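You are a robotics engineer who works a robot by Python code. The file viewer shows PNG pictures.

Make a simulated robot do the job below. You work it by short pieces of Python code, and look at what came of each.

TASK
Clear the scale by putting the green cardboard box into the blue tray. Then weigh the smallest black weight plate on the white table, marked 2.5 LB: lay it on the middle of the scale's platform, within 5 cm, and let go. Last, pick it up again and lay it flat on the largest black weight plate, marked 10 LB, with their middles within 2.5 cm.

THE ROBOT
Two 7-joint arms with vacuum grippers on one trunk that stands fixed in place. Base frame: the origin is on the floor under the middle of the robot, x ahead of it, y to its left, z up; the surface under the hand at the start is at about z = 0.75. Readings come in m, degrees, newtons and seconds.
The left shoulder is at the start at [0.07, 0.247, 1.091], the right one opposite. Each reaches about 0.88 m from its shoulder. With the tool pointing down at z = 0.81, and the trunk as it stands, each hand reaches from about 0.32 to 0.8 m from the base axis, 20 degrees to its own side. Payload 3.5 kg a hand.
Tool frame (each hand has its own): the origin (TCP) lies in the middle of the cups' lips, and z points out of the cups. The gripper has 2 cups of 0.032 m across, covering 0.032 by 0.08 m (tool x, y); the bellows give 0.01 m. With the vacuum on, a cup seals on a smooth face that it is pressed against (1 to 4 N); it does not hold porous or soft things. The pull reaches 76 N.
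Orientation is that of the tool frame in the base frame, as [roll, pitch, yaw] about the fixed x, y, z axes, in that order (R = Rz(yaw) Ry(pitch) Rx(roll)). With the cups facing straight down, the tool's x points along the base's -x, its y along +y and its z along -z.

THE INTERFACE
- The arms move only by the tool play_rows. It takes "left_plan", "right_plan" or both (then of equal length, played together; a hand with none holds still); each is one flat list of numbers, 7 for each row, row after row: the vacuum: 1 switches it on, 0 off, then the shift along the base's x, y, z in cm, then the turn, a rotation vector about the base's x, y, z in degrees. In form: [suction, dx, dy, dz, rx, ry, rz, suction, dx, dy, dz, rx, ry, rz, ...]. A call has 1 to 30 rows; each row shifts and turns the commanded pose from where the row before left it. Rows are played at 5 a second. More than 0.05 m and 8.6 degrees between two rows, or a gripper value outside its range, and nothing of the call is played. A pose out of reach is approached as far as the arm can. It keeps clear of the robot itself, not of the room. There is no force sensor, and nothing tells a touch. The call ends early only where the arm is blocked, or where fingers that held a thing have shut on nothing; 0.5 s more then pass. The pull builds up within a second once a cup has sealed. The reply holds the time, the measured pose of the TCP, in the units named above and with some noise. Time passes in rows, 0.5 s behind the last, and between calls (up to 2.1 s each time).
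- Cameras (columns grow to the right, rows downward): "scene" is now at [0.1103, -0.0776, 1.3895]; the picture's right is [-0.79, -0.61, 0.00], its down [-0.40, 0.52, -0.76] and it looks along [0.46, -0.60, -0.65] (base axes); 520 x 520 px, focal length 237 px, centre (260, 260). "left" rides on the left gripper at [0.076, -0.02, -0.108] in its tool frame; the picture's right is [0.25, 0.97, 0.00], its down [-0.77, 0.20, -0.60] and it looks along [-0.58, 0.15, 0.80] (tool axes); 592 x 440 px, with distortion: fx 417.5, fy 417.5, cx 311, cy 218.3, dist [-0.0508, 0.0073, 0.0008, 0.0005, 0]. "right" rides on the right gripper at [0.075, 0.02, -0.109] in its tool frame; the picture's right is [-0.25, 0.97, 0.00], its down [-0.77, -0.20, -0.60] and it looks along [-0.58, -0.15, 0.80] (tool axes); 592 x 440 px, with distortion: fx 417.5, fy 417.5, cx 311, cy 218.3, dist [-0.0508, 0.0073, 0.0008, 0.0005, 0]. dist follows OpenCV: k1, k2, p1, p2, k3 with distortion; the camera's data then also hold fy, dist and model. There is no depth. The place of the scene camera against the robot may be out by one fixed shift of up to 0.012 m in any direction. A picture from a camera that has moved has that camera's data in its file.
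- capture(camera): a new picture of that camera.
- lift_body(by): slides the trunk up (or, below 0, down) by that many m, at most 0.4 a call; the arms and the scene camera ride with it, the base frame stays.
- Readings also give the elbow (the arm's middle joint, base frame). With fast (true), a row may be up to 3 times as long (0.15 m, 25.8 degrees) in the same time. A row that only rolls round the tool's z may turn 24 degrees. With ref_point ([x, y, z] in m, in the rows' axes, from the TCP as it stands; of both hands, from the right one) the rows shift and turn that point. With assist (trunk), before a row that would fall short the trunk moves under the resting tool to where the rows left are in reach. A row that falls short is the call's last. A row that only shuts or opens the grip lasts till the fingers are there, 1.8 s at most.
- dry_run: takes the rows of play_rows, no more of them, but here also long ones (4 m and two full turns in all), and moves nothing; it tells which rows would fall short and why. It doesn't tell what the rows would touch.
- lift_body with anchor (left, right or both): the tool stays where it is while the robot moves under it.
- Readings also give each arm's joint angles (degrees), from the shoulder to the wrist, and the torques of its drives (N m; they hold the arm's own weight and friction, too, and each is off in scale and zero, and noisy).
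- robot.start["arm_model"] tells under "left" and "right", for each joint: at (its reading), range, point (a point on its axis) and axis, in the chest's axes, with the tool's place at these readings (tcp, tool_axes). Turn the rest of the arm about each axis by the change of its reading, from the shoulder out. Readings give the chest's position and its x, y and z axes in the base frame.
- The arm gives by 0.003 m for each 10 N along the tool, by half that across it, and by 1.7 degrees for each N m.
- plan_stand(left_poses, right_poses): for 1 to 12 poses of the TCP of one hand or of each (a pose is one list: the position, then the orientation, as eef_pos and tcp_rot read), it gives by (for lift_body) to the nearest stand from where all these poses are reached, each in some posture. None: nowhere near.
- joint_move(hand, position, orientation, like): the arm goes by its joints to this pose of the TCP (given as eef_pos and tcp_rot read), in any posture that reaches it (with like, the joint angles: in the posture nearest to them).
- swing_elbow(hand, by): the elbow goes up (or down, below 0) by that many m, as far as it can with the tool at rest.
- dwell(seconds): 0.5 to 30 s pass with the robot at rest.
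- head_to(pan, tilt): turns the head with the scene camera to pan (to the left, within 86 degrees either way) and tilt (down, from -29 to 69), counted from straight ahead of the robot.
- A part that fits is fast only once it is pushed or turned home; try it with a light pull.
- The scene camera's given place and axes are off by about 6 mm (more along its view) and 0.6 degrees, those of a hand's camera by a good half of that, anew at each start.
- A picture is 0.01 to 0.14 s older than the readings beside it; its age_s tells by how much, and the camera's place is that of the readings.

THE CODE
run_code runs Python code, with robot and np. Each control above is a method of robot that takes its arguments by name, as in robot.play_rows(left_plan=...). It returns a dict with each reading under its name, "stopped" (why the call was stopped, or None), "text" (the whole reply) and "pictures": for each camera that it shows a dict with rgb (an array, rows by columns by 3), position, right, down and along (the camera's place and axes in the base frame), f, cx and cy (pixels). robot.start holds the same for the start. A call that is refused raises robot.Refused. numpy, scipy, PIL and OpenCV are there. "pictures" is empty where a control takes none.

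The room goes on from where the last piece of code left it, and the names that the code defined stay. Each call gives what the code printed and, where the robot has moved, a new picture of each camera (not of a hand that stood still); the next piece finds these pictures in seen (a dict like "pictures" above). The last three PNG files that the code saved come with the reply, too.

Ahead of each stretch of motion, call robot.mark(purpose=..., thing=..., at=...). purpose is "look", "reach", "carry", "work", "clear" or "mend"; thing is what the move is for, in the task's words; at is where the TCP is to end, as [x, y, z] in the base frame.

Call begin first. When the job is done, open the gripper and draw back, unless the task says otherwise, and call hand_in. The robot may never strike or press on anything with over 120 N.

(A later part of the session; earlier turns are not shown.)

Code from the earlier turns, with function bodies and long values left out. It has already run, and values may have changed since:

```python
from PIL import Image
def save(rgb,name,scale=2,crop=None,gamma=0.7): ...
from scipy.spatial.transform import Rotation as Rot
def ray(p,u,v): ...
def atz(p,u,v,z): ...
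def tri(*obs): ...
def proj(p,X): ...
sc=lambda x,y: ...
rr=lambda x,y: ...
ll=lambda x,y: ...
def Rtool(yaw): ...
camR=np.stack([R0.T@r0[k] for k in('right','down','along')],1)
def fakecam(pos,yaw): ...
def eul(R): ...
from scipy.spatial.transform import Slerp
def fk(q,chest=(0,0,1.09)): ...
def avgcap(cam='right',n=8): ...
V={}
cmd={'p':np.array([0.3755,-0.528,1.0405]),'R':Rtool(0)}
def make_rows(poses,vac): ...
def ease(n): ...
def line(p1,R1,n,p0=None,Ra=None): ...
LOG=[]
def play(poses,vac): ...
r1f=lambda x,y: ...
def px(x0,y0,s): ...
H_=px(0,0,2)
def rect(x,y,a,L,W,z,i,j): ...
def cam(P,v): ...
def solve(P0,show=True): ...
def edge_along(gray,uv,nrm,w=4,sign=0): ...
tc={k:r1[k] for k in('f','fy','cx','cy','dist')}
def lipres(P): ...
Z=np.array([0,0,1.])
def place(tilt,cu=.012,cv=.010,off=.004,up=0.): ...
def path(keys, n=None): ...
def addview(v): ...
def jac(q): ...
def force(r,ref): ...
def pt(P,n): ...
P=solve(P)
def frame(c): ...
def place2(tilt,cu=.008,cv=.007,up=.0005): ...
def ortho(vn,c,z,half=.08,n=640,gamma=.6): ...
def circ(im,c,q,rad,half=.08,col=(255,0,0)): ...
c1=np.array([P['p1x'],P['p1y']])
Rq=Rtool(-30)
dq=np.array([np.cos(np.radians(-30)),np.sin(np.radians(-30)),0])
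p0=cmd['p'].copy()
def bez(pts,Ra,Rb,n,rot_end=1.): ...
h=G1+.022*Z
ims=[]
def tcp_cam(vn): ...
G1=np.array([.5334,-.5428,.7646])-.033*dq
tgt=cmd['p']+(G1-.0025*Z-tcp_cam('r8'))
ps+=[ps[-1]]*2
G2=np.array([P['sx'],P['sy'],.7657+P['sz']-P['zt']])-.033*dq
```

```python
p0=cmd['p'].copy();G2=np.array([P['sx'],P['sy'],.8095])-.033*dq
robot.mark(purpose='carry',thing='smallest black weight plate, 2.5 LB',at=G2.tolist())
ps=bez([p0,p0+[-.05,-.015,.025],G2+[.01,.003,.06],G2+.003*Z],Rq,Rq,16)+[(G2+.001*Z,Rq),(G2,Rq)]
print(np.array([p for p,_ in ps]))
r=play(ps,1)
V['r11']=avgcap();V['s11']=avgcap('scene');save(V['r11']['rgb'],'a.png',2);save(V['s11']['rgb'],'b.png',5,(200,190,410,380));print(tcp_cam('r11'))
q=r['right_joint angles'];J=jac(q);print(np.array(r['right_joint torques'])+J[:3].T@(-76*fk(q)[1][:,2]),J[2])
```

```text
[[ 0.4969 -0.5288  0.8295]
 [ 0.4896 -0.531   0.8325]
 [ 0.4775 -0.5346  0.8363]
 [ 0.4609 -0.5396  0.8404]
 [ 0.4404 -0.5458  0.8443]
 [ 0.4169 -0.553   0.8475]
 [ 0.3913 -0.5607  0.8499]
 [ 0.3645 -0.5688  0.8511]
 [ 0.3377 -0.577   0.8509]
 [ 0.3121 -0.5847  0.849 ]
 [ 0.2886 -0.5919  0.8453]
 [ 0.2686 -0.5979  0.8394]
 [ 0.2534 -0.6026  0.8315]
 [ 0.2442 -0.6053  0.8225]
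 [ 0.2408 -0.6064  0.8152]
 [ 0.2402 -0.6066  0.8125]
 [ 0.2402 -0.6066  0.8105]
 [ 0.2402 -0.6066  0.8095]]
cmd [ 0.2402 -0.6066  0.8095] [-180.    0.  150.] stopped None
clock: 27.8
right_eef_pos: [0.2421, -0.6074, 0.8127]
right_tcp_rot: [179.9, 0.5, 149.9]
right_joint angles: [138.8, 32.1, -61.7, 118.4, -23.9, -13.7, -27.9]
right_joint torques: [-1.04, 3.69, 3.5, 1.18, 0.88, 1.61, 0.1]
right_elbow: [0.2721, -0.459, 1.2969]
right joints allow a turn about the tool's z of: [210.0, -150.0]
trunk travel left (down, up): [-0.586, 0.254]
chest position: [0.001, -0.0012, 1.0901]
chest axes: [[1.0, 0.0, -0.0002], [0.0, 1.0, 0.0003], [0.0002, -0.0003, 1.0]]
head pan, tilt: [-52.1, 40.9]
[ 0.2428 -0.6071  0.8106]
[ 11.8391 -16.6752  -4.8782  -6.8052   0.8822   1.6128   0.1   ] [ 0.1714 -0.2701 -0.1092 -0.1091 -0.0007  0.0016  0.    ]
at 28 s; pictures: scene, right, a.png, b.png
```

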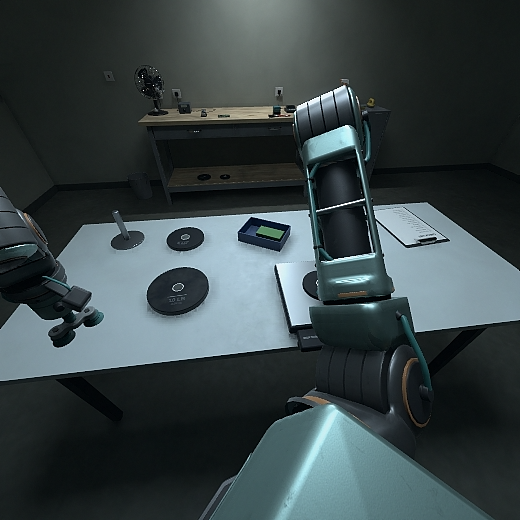

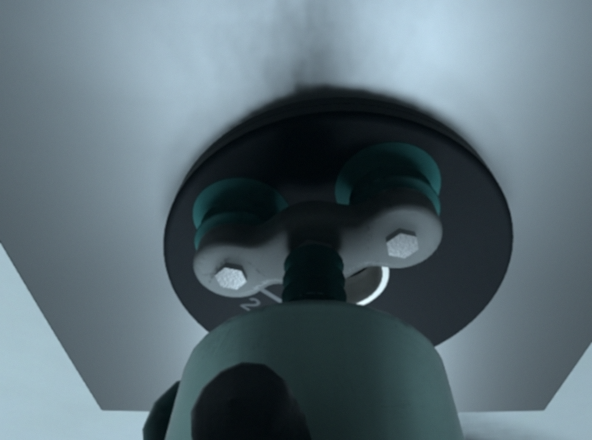

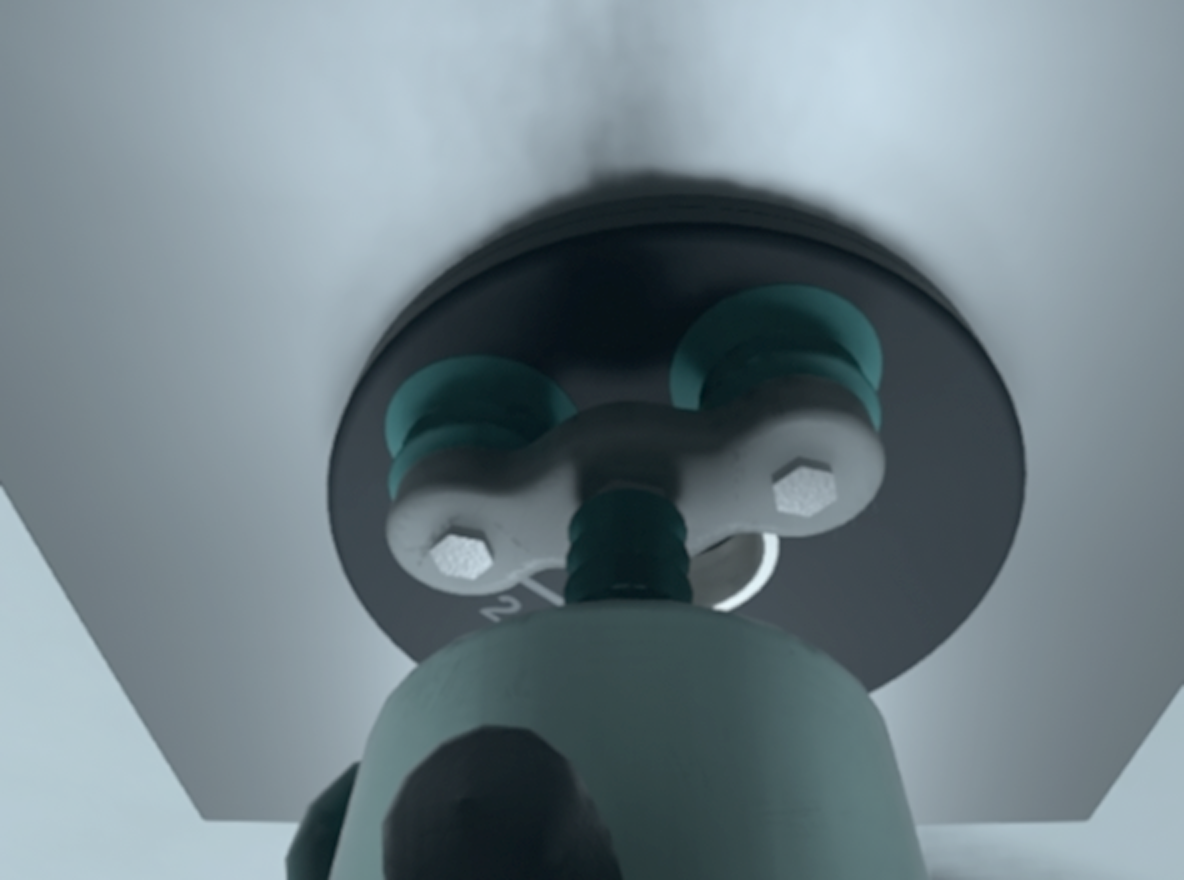

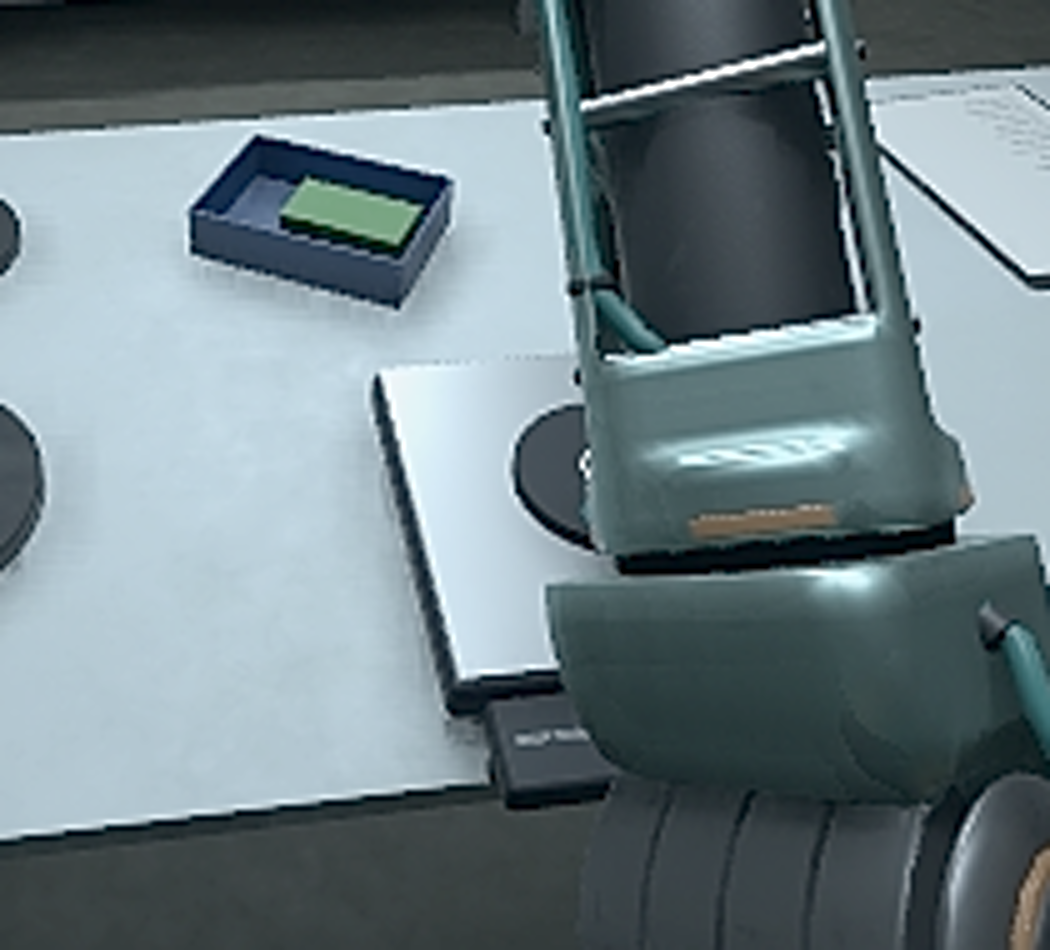

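```python
c=cam(P,'r11');print(atz(c,*H_(204,820),P['sz']),pt(P,('s',-1,-1)),atz(c,*H_(1088,820),P['sz']),pt(P,('s',1,-1)))
p0=cmd['p']-.0018*Z;up=p0+.055*Z
robot.mark(purpose='clear',thing='smallest black weight plate, 2.5 LB',at=up.tolist())
ps=[(p0,Rq)]*6+line(up,Rq,5,p0,Rq)
r=play(ps,[1,1]+[0]*9)
r=robot.dwell(seconds=2.0);print(r['clock'])
V['r12']=avgcap();V['s12']=avgcap('scene');save(V['r12']['rgb'],'a.png',2);save(V['s12']['rgb'],'b.png',10,(260,255,350,360));print(tcp_cam('r12'))
c2=np.array([P['sx'],P['sy']]);z2=P['sz']+P['p1z']-P['zt']
im=ortho('r12',c2,z2)
for rad in(.02,.0625):circ(im,c2,c2,rad)
Image.fromarray(im).save('c.png')
```

```text
[ 0.2697 -0.8121  0.794 ] [ 0.269  -0.8119  0.794 ] [ 0.4584 -0.6232  0.794 ] [ 0.4576 -0.6226  0.794 ]
cmd [ 0.2402 -0.6066  0.8627] [-180.    0.  150.] stopped None
clock: 30.9
right_eef_pos: [0.2422, -0.606, 0.8633]
right_tcp_rot: [179.9, 0.3, 149.9]
right_joint angles: [144.3, 26.4, -66.9, 119.7, -25.2, -20.7, -28.0]
right_joint torques: [9.19, -12.06, -2.9, -2.81, 0.08, 0.13, 0.03]
right_elbow: [0.2579, -0.4335, 1.3333]
right joints allow a turn about the tool's z of: [210.0, -150.0]
trunk travel left (down, up): [-0.586, 0.254]
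chest position: [0.001, -0.0012, 1.09]
chest axes: [[1.0, 0.0, -0.0002], [0.0, 1.0, 0.0003], [0.0002, -0.0003, 1.0]]
head pan, tilt: [-52.1, 40.9]
32.9
[ 0.2414 -0.6063  0.8616]
at 33 s; pictures: scene, right, a.png, b.png, c.png
```

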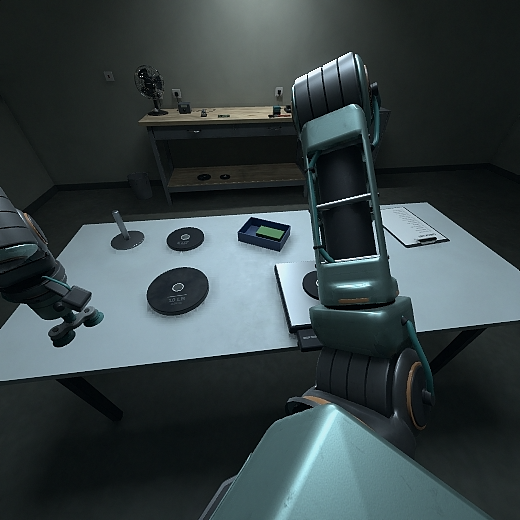

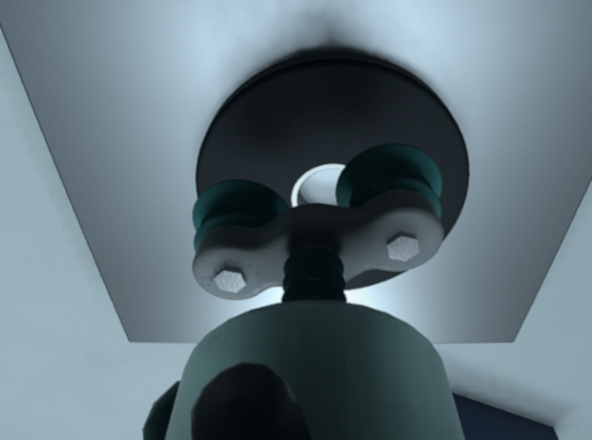

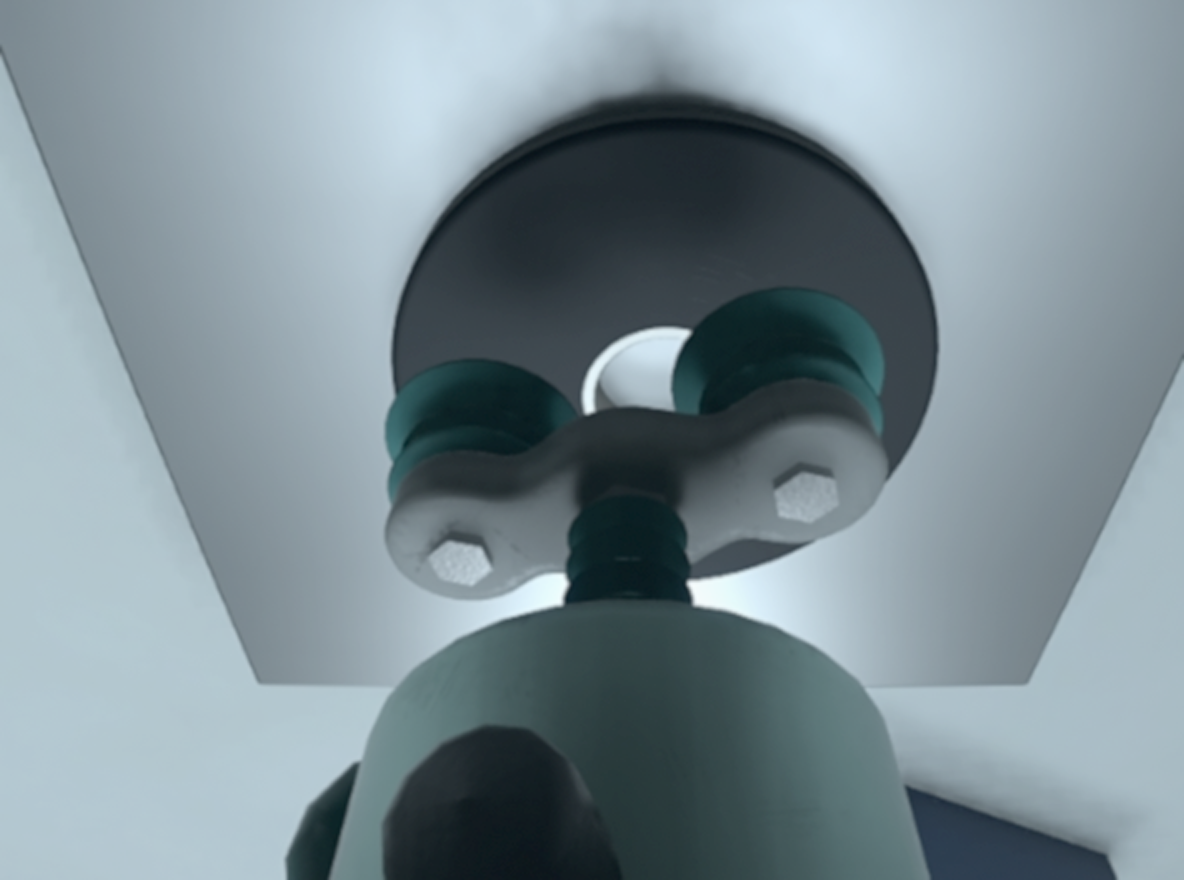

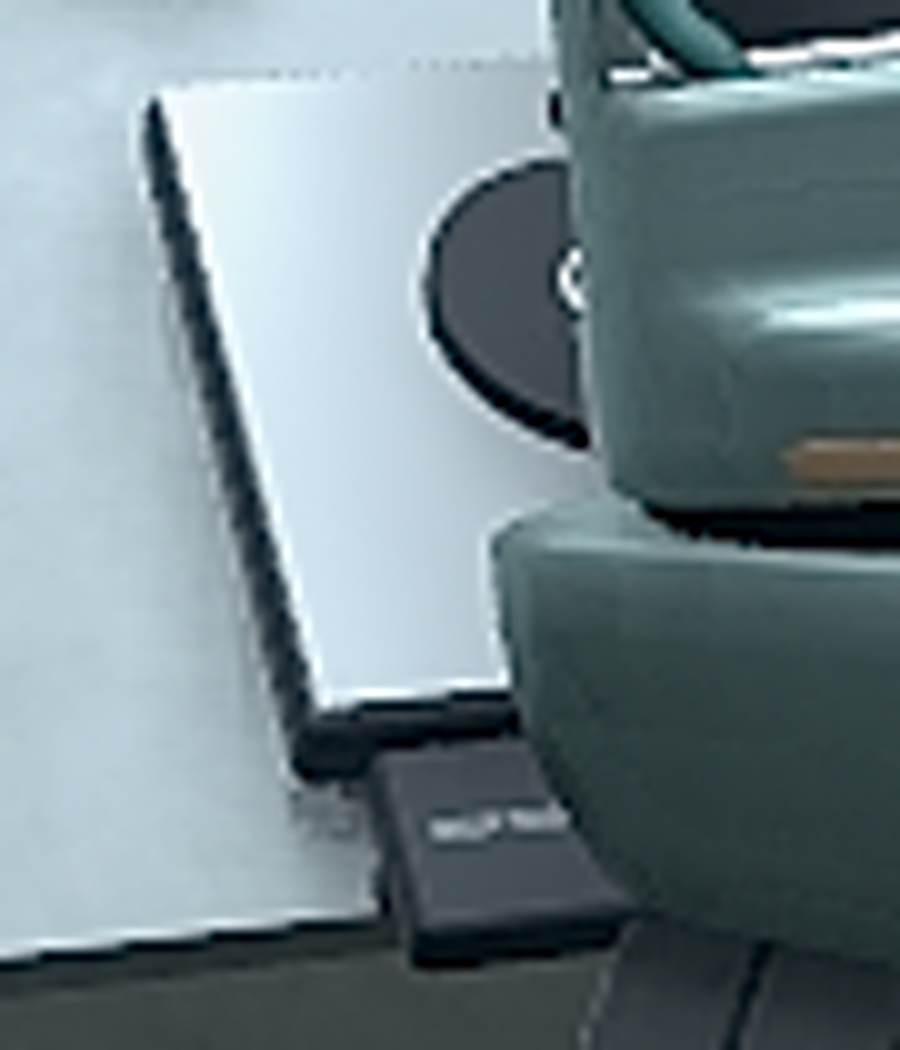

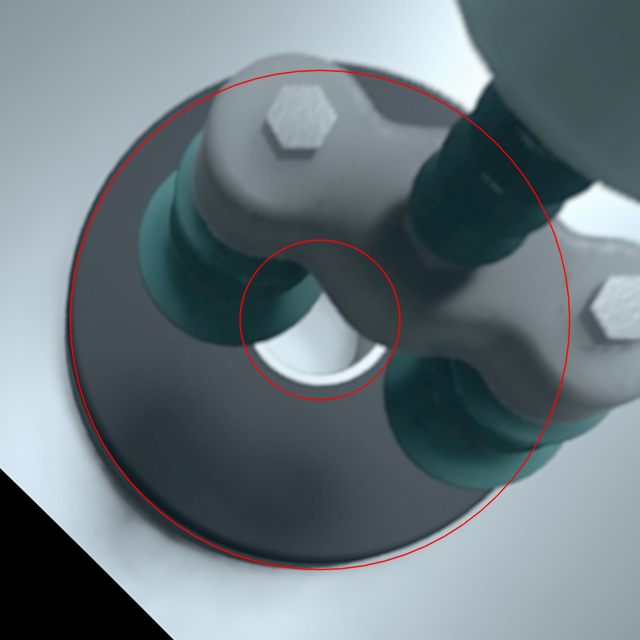

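```python
G3=np.array([.2714,-.6228,z2])-.033*dq
tgt=cmd['p']+(G3-.0025*Z-tcp_cam('r12'));print(tgt)
robot.mark(purpose='reach',thing='smallest black weight plate, 2.5 LB',at=tgt.tolist())
ps=path([(4,tgt+.012*Z,Rq),(7,tgt,Rq)]);ps+=[ps[-1]]*2
r=play(ps,[0]*5+[1]*4)
print(force(LOG[-1],LOG[-2]))
V['r13']=avgcap();V['s13']=avgcap('scene');save(V['r13']['rgb'],'a.png',2);print(tcp_cam('r13'))
c3=np.array([P['p2x'],P['p2y']]);ims=[]
for vn in('r0','l0','s13'):
    im=ortho(vn,c3,P['p2z'],half=.14,n=560)
    for rad in(.02,.11):circ(im,c3,c3,rad,half=.14)
    ims.append(im)
Image.fromarray(np.hstack(ims)).save('b.png')
```

```text
[ 0.2416 -0.6066  0.8081]
cmd [ 0.2416 -0.6066  0.8081] [-180.    0.  150.] stopped None
clock: 34.7
right_eef_pos: [0.2436, -0.6058, 0.8116]
right_tcp_rot: [179.9, 0.2, 149.9]
right_joint angles: [138.5, 32.3, -61.3, 117.8, -23.8, -14.4, -27.5]
right_joint torques: [-1.75, 8.34, 6.92, 4.25, -0.7, 0.57, -0.05]
right_elbow: [0.2709, -0.4596, 1.2962]
right joints allow a turn about the tool's z of: [210.0, -150.0]
trunk travel left (down, up): [-0.586, 0.254]
chest position: [0.0003, 0.0003, 1.0904]
chest axes: [[1.0, 0.0002, 0.0001], [-0.0002, 1.0, -0.0009], [-0.0001, 0.0009, 1.0]]
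head pan, tilt: [-52.1, 40.9]
(array([-4.5704,  0.2918, 76.9936]), array([ 1.0814,  0.7895, -0.2124, -0.0247,  0.1471, -0.077 , -0.0801]))
[ 0.2439 -0.6042  0.8092]
at 35 s; pictures: scene, right, a.png, b.png
```

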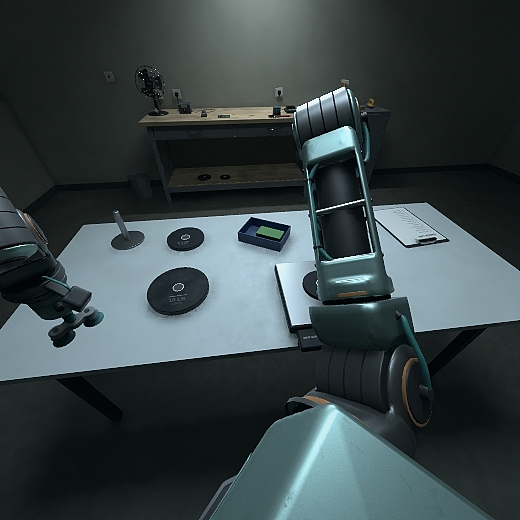

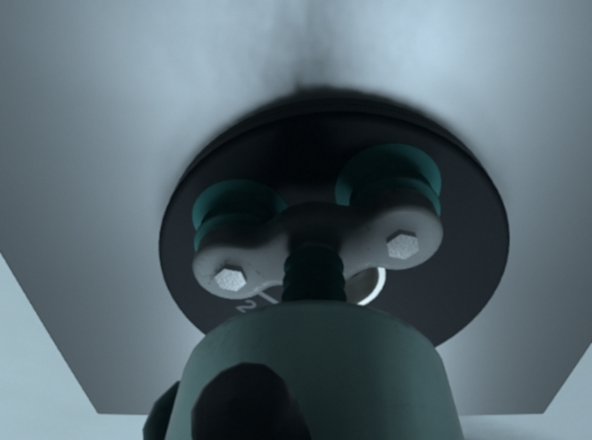

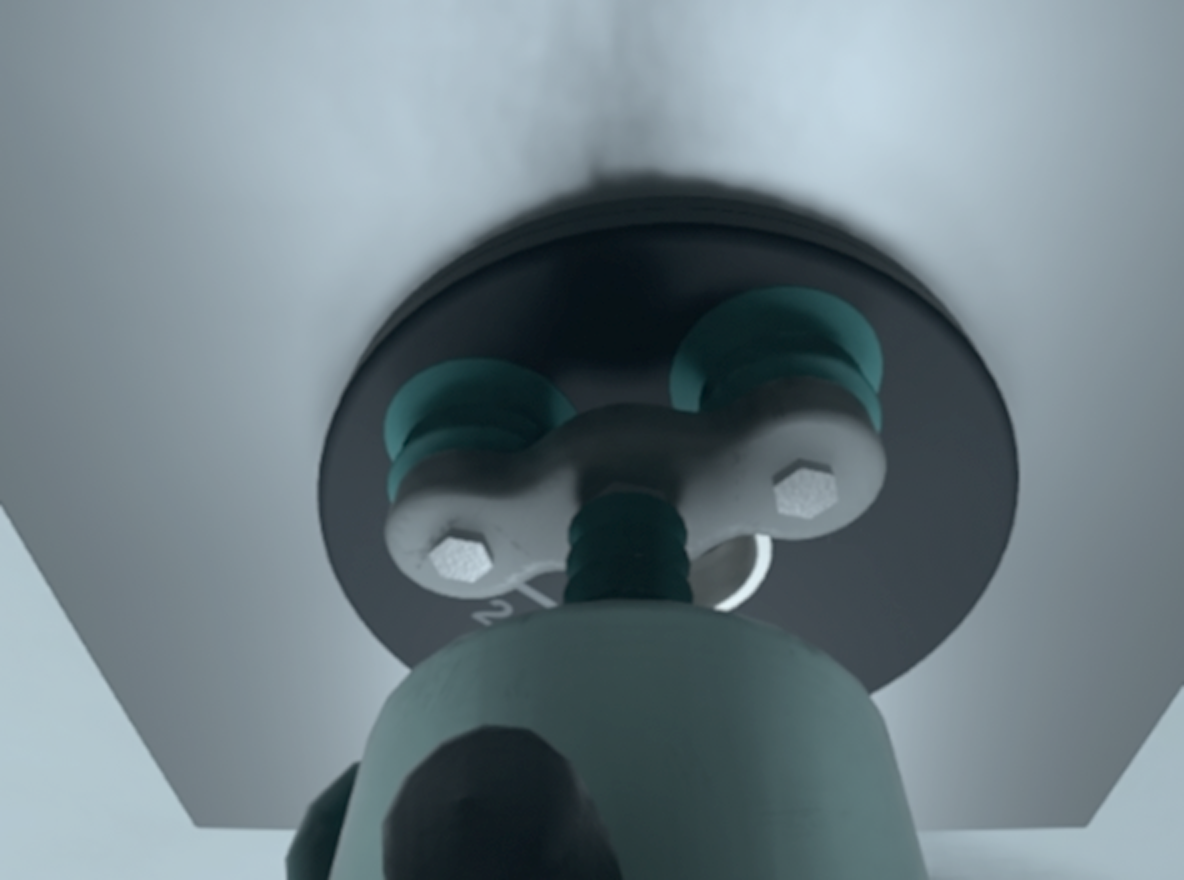

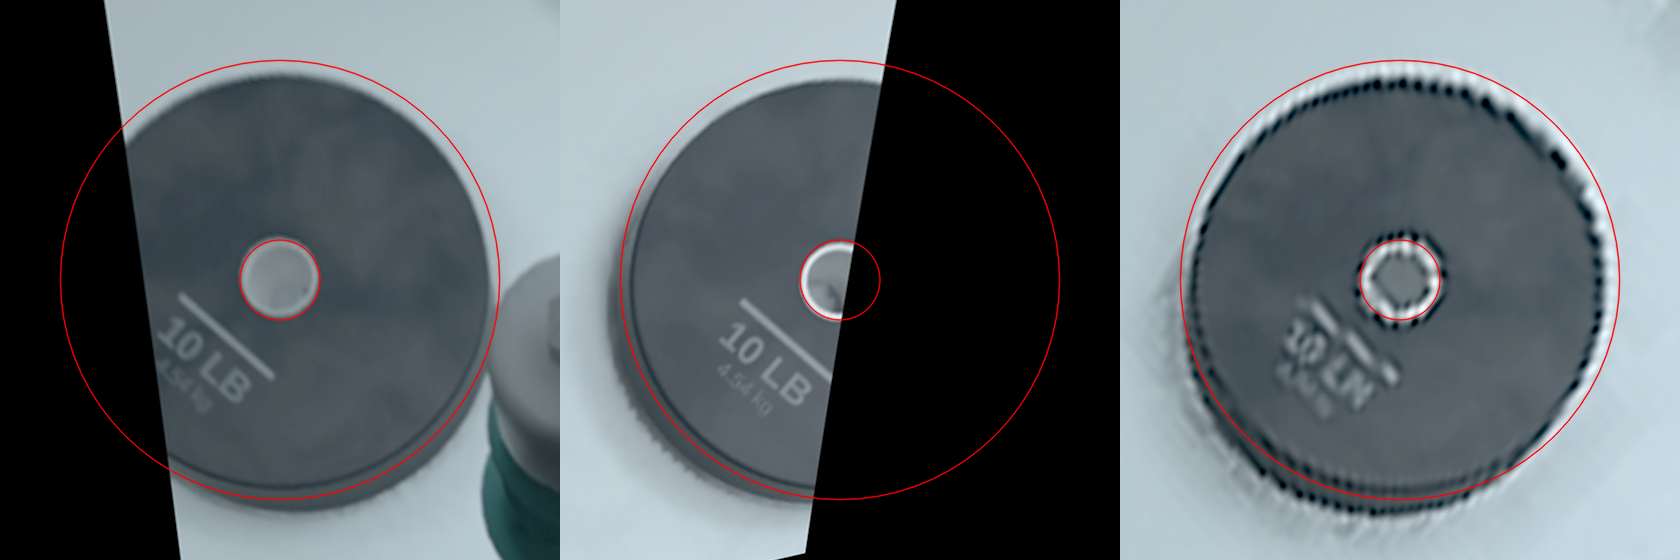

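```python
off=np.array([.2714,-.6228,0])-tcp_cam('r13')*[1,1,0];print(off)
G4=np.array([P['p2x'],P['p2y'],.7645+P['p2z']-P['zt']])-off-[.0015,0,0]
robot.mark(purpose='carry',thing='smallest black weight plate, 2.5 LB',at=G4.tolist())
p0=cmd['p'].copy();h=G4+.022*Z
ps=[(p0+.002*Z,Rq)]+bez([p0+.004*Z,p0+[.005,.004,.085],h+[-.03,-.02,.06],h],Rq,Rq,22)
print(np.array([p for p,_ in ps]))
r=play(ps,1)
V['r14']=avgcap();V['s14']=avgcap('scene');save(V['r14']['rgb'],'a.png',2);print(tcp_cam('r14'))
ims=[]
for vn in('r0','r14','s14'):
    im=ortho(vn,c3,P['p2z'],half=.14,n=560)
    for rad in(.02,.103):circ(im,c3,c3,rad,half=.14)
    ims.append(im)
Image.fromarray(np.hstack(ims)).save('b.png')
```

```text
[ 0.0275 -0.0186  0.    ]
[[ 0.2416 -0.6066  0.8101]
 [ 0.2419 -0.6063  0.8148]
 [ 0.2443 -0.6046  0.8221]
 [ 0.2513 -0.5994  0.8316]
 [ 0.2637 -0.5903  0.8405]
 [ 0.2806 -0.578   0.848 ]
 [ 0.3013 -0.5629  0.8539]
 [ 0.3251 -0.5455  0.8584]
 [ 0.3513 -0.5264  0.8614]
 [ 0.3794 -0.5059  0.8631]
 [ 0.4088 -0.4845  0.8635]
 [ 0.4388 -0.4627  0.8627]
 [ 0.4687 -0.4409  0.8608]
 [ 0.498  -0.4197  0.8578]
 [ 0.526  -0.3993  0.8538]
 [ 0.5522 -0.3804  0.8489]
 [ 0.5758 -0.3633  0.8432]
 [ 0.5965 -0.3484  0.8369]
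 [ 0.6137 -0.336   0.83  ]
 [ 0.627  -0.3266  0.8228]
 [ 0.6359 -0.3202  0.8158]
 [ 0.6405 -0.3171  0.8103]
 [ 0.6418 -0.3162  0.8081]]
cmd [ 0.6418 -0.3162  0.8081] [-180.    0.  150.] stopped None
clock: 39.7
right_eef_pos: [0.6435, -0.3171, 0.8068]
right_tcp_rot: [179.8, -0.4, 150.1]
right_joint angles: [116.6, 2.1, -12.1, 74.9, -13.6, -41.6, 31.7]
right_joint torques: [-7.43, 0.65, 1.75, 6.41, 0.2, 1.26, 0.12]
right_elbow: [0.4022, -0.2649, 1.2225]
right joints allow a turn about the tool's z of: [200.0, -250.0]
trunk travel left (down, up): [-0.586, 0.254]
chest position: [0.0004, -0.0013, 1.09]
chest axes: [[1.0, 0.0, -0.0012], [0.0, 1.0, 0.0007], [0.0012, -0.0007, 1.0]]
head pan, tilt: [-52.1, 40.9]
[ 0.6436 -0.3172  0.8054]
at 40 s; pictures: scene, right, a.png, b.png
```

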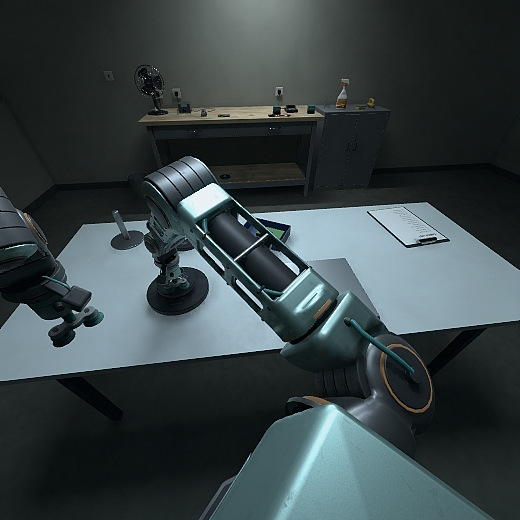

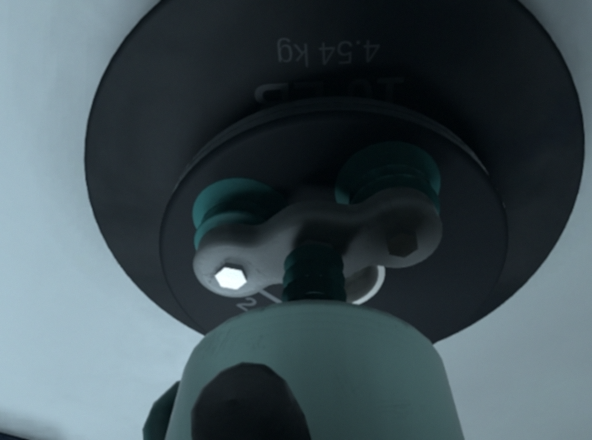

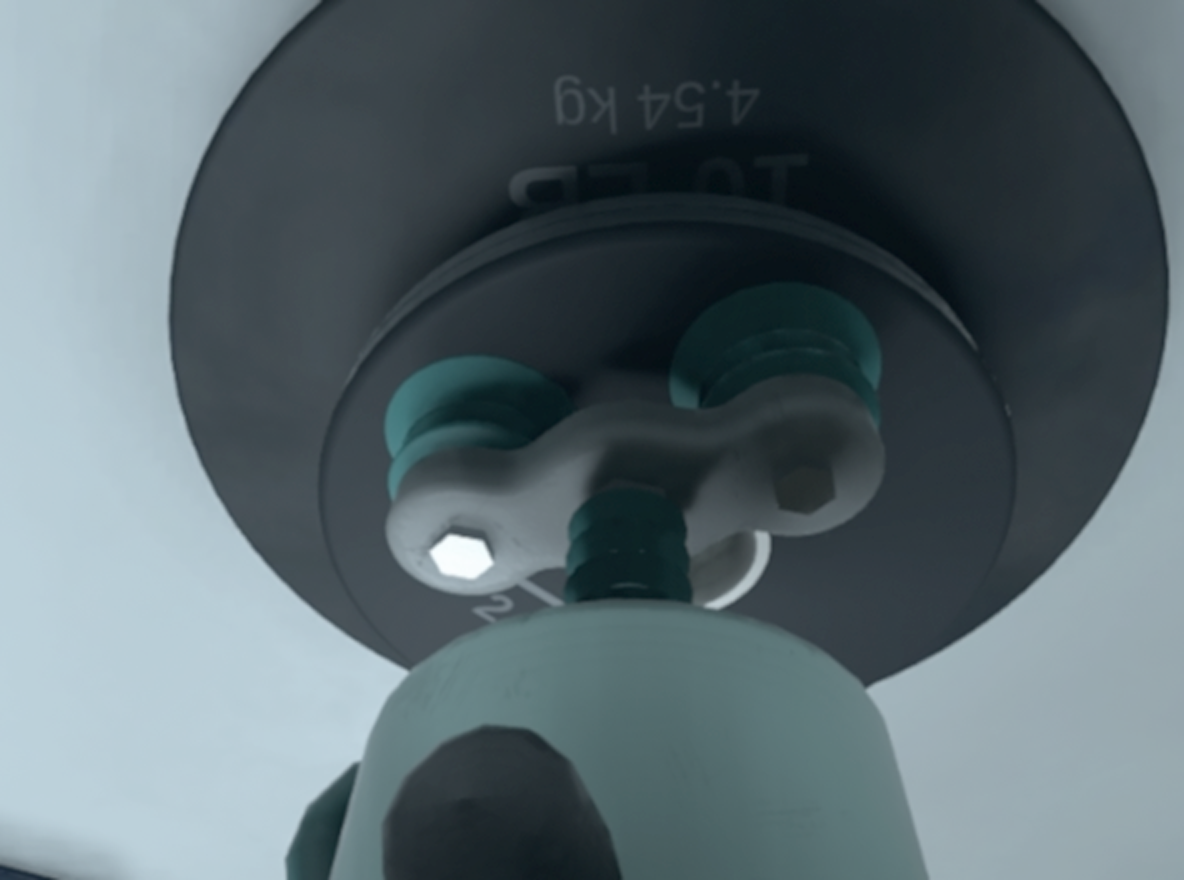

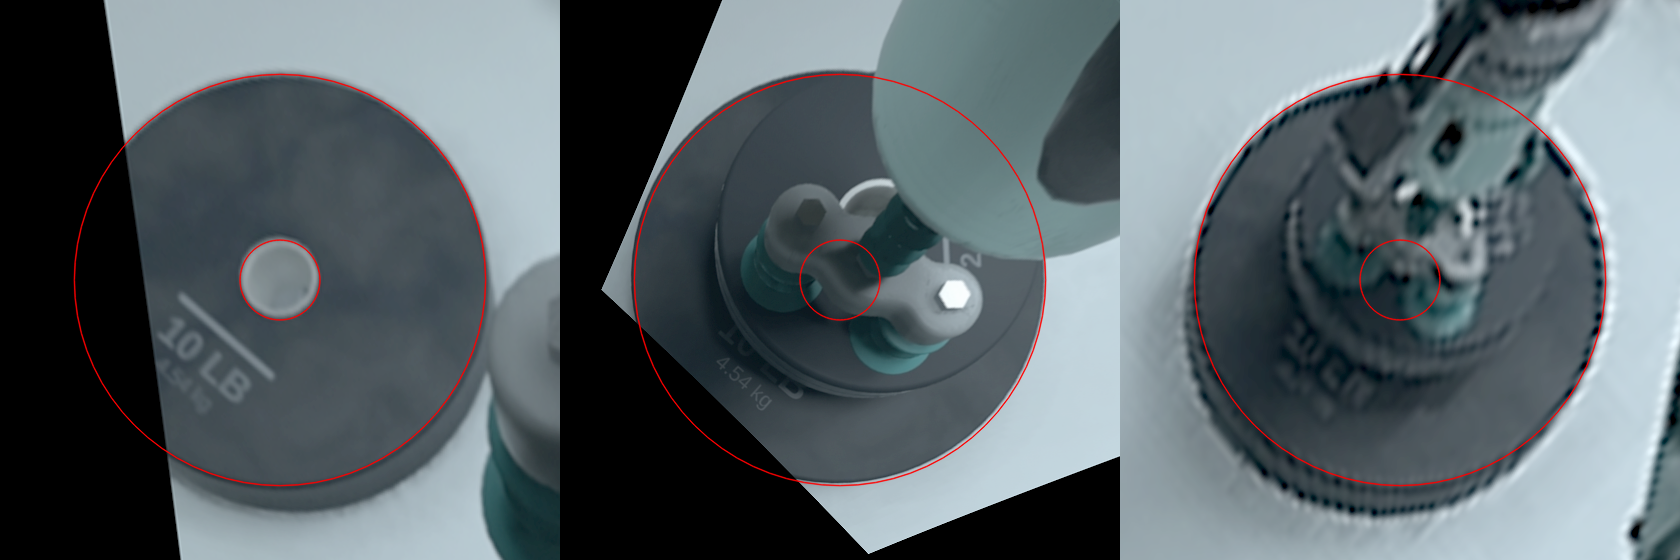

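```python
tgt=np.array([cmd['p'][0]+.0015,cmd['p'][1]+.0012,.7860])
robot.mark(purpose='carry',thing='smallest black weight plate, 2.5 LB',at=tgt.tolist())
r=play(line(tgt,Rq,5),1)
print(force(LOG[-1],LOG[-2]))
V['r15']=avgcap();save(V['r15']['rgb'],'a.png',2);print(tcp_cam('r15'))
```

```text
cmd [ 0.6433 -0.315   0.786 ] [-180.    0.  150.] stopped None
clock: 41.1
right_eef_pos: [0.6438, -0.3152, 0.7868]
right_tcp_rot: [179.9, 0.6, 149.7]
right_joint angles: [114.4, 1.7, -11.8, 74.3, -12.8, -39.1, 32.0]
right_joint torques: [-10.12, 0.91, 2.18, 7.66, -0.19, 0.85, -0.12]
right_elbow: [0.4065, -0.2623, 1.2093]
right joints allow a turn about the tool's z of: [200.0, -250.0]
trunk travel left (down, up): [-0.586, 0.254]
chest position: [0.0001, -0.0007, 1.09]
chest axes: [[1.0, -0.0002, -0.0006], [0.0002, 1.0, 0.0005], [0.0006, -0.0005, 1.0]]
head pan, tilt: [-52.1, 40.9]
(array([ 1.0594, -0.4201,  4.0423]), array([-0.047 ,  0.2488,  0.0729, -0.1597, -0.2841, -0.2023, -0.24  ]))
[ 0.6452 -0.3148  0.7862]
at 41 s; pictures: scene, right, a.png
```

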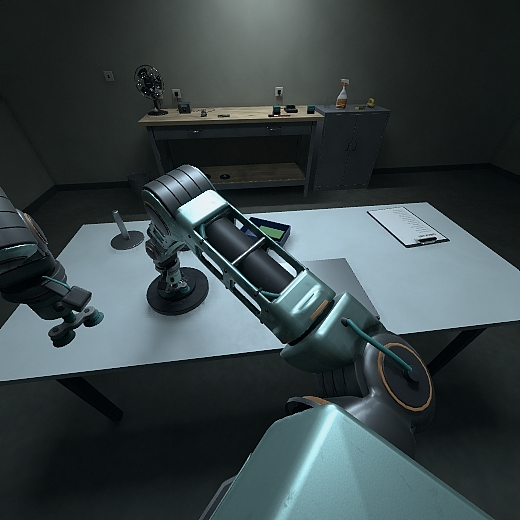

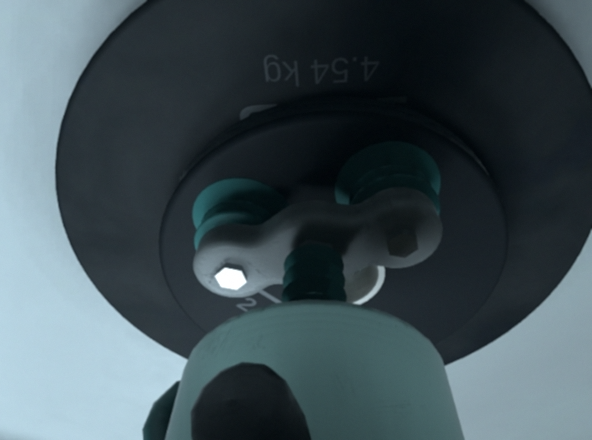

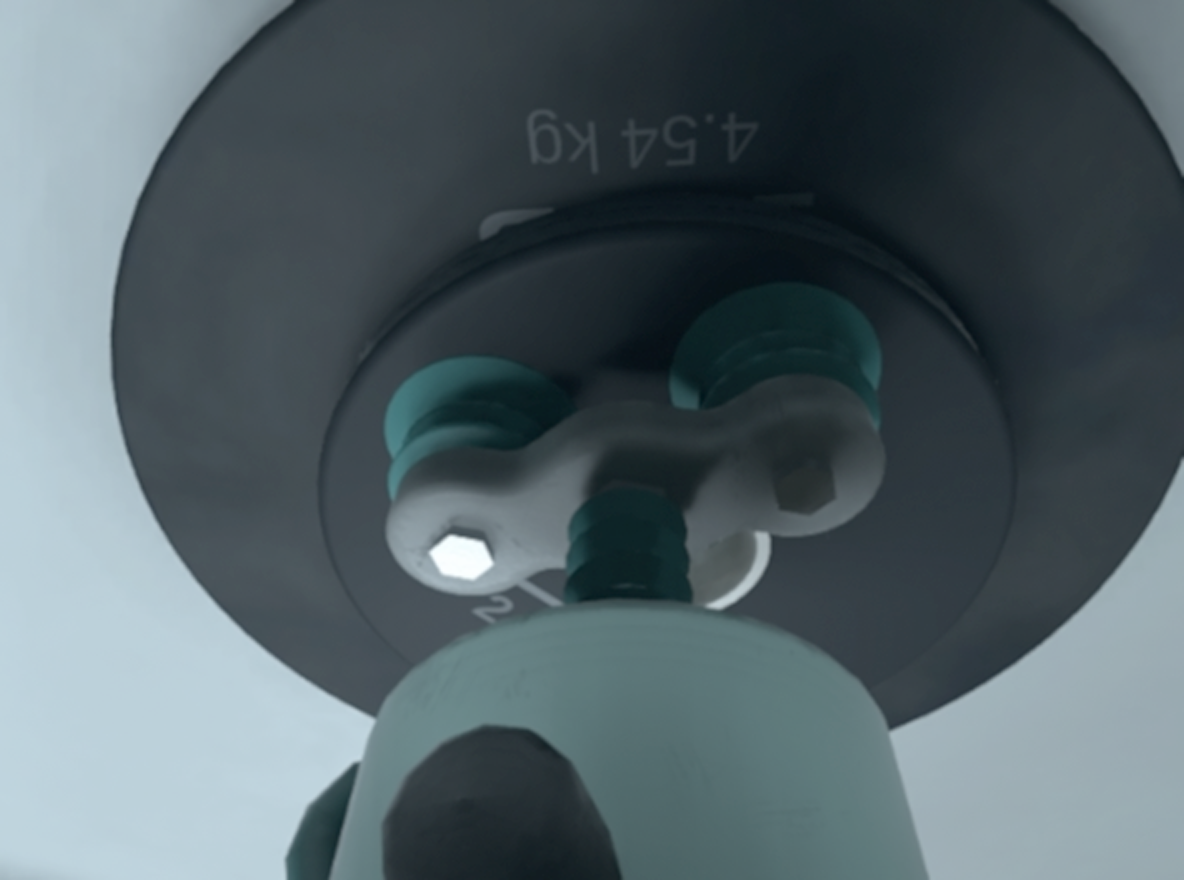

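```python
p0=cmd['p']-.0012*Z;up=np.array([.615,-.315,.95])
robot.mark(purpose='clear',thing='smallest black weight plate, 2.5 LB',at=up.tolist())
ps=[(p0,Rq)]*5+bez([p0,p0+.06*Z,up-[-.01,0,.04],up],Rq,Rq,8)
r=play(ps,[1]+[0]*12)
V['r16']=avgcap();V['s16']=avgcap('scene')
z3=P['p2z']+P['p1z']-P['zt'];ims=[]
for vn in('r16','s16'):
    a=ortho(vn,c3,P['p2z'],half=.14,n=560);circ(a,c3,c3,.103,half=.14)
    b=ortho(vn,c3,z3,half=.14,n=560)
    for rad in(.02,.0625):circ(b,c3,c3,rad,half=.14)
    ims.append(np.hstack([a,b]))
Image.fromarray(np.vstack(ims)).save('a.png')
save(np.vstack([V['s1']['rgb'][190:360,90:470],V['s16']['rgb'][190:360,90:470]]),'b.png',3)
```

```text
cmd [ 0.615 -0.315  0.95 ] [-180.    0.  150.] stopped None
clock: 44.3
right_eef_pos: [0.6146, -0.3145, 0.9499]
right_tcp_rot: [-179.9, 0.0, 149.7]
right_joint angles: [135.3, 0.5, -13.0, 84.6, -13.7, -50.7, 31.2]
right_joint torques: [19.96, -1.09, -0.99, -5.87, -0.06, 0.0, 0.05]
right_elbow: [0.3408, -0.2562, 1.3264]
right joints allow a turn about the tool's z of: [190.0, -240.0]
trunk travel left (down, up): [-0.586, 0.254]
chest position: [-0.0001, -0.0004, 1.0898]
chest axes: [[1.0, 0.0, -0.0003], [0.0, 1.0, 0.0002], [0.0003, -0.0002, 1.0]]
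head pan, tilt: [-52.1, 40.9]
at 44 s; pictures: scene, right, a.png, b.png
```

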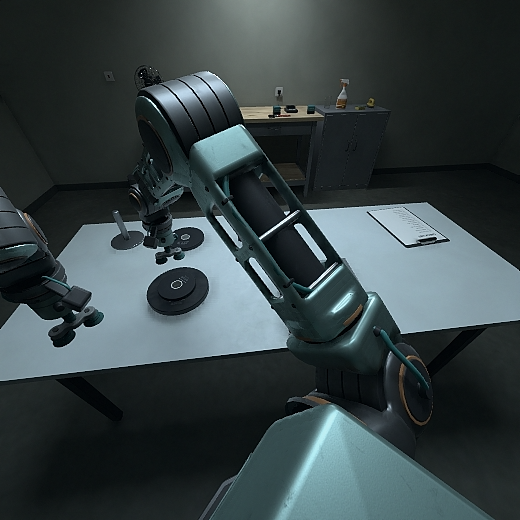

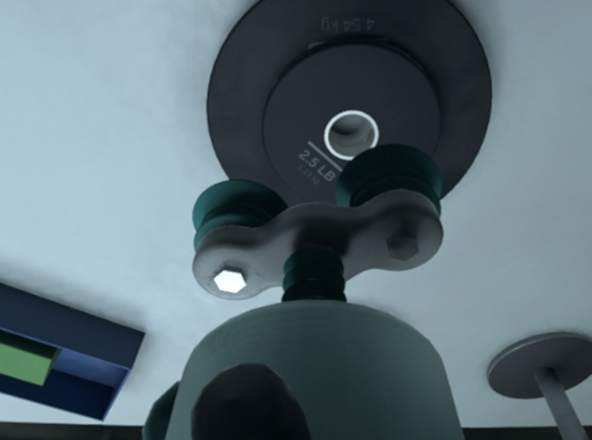

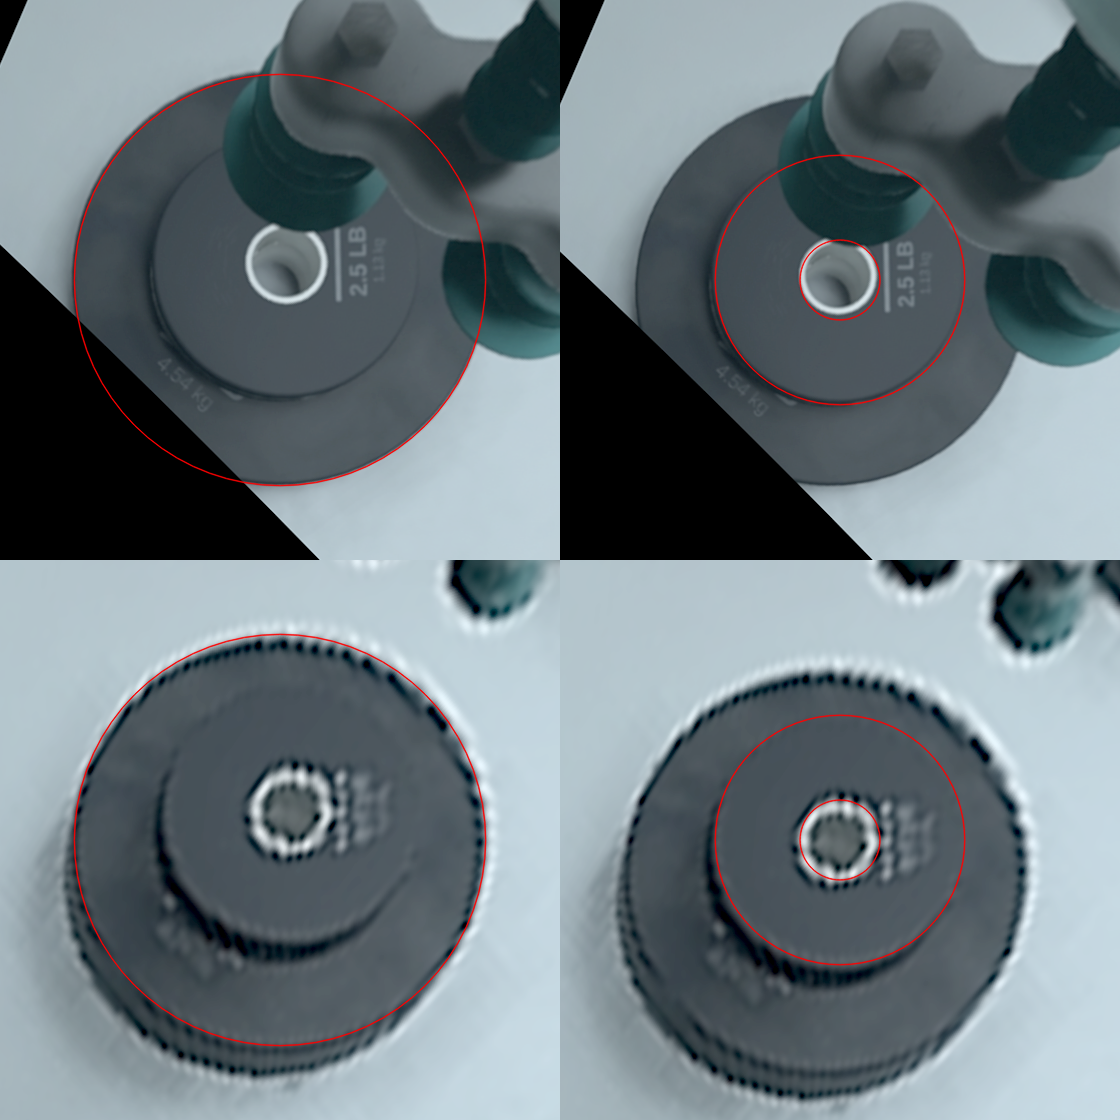

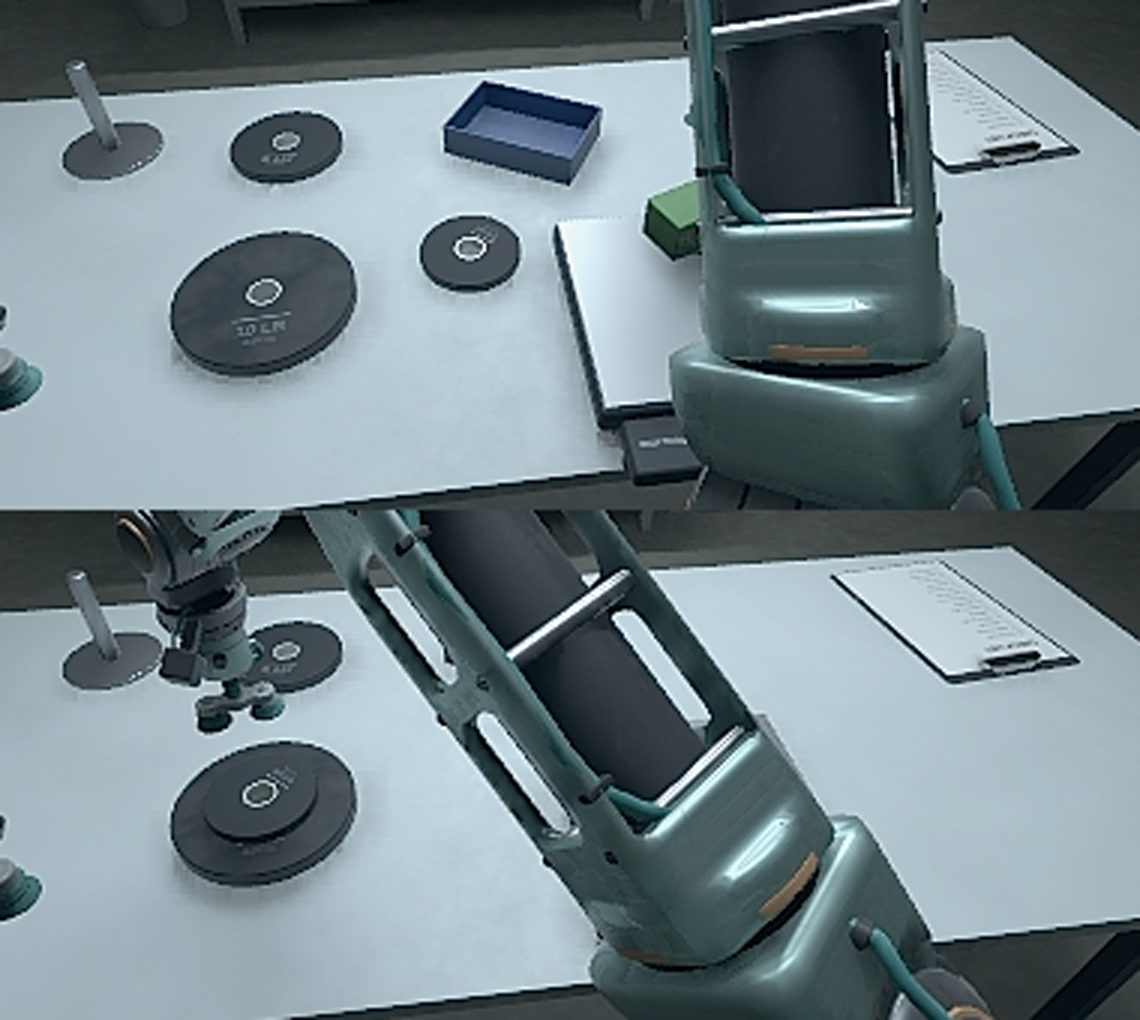

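Request:
hand_in()

```text
Handed in.
```

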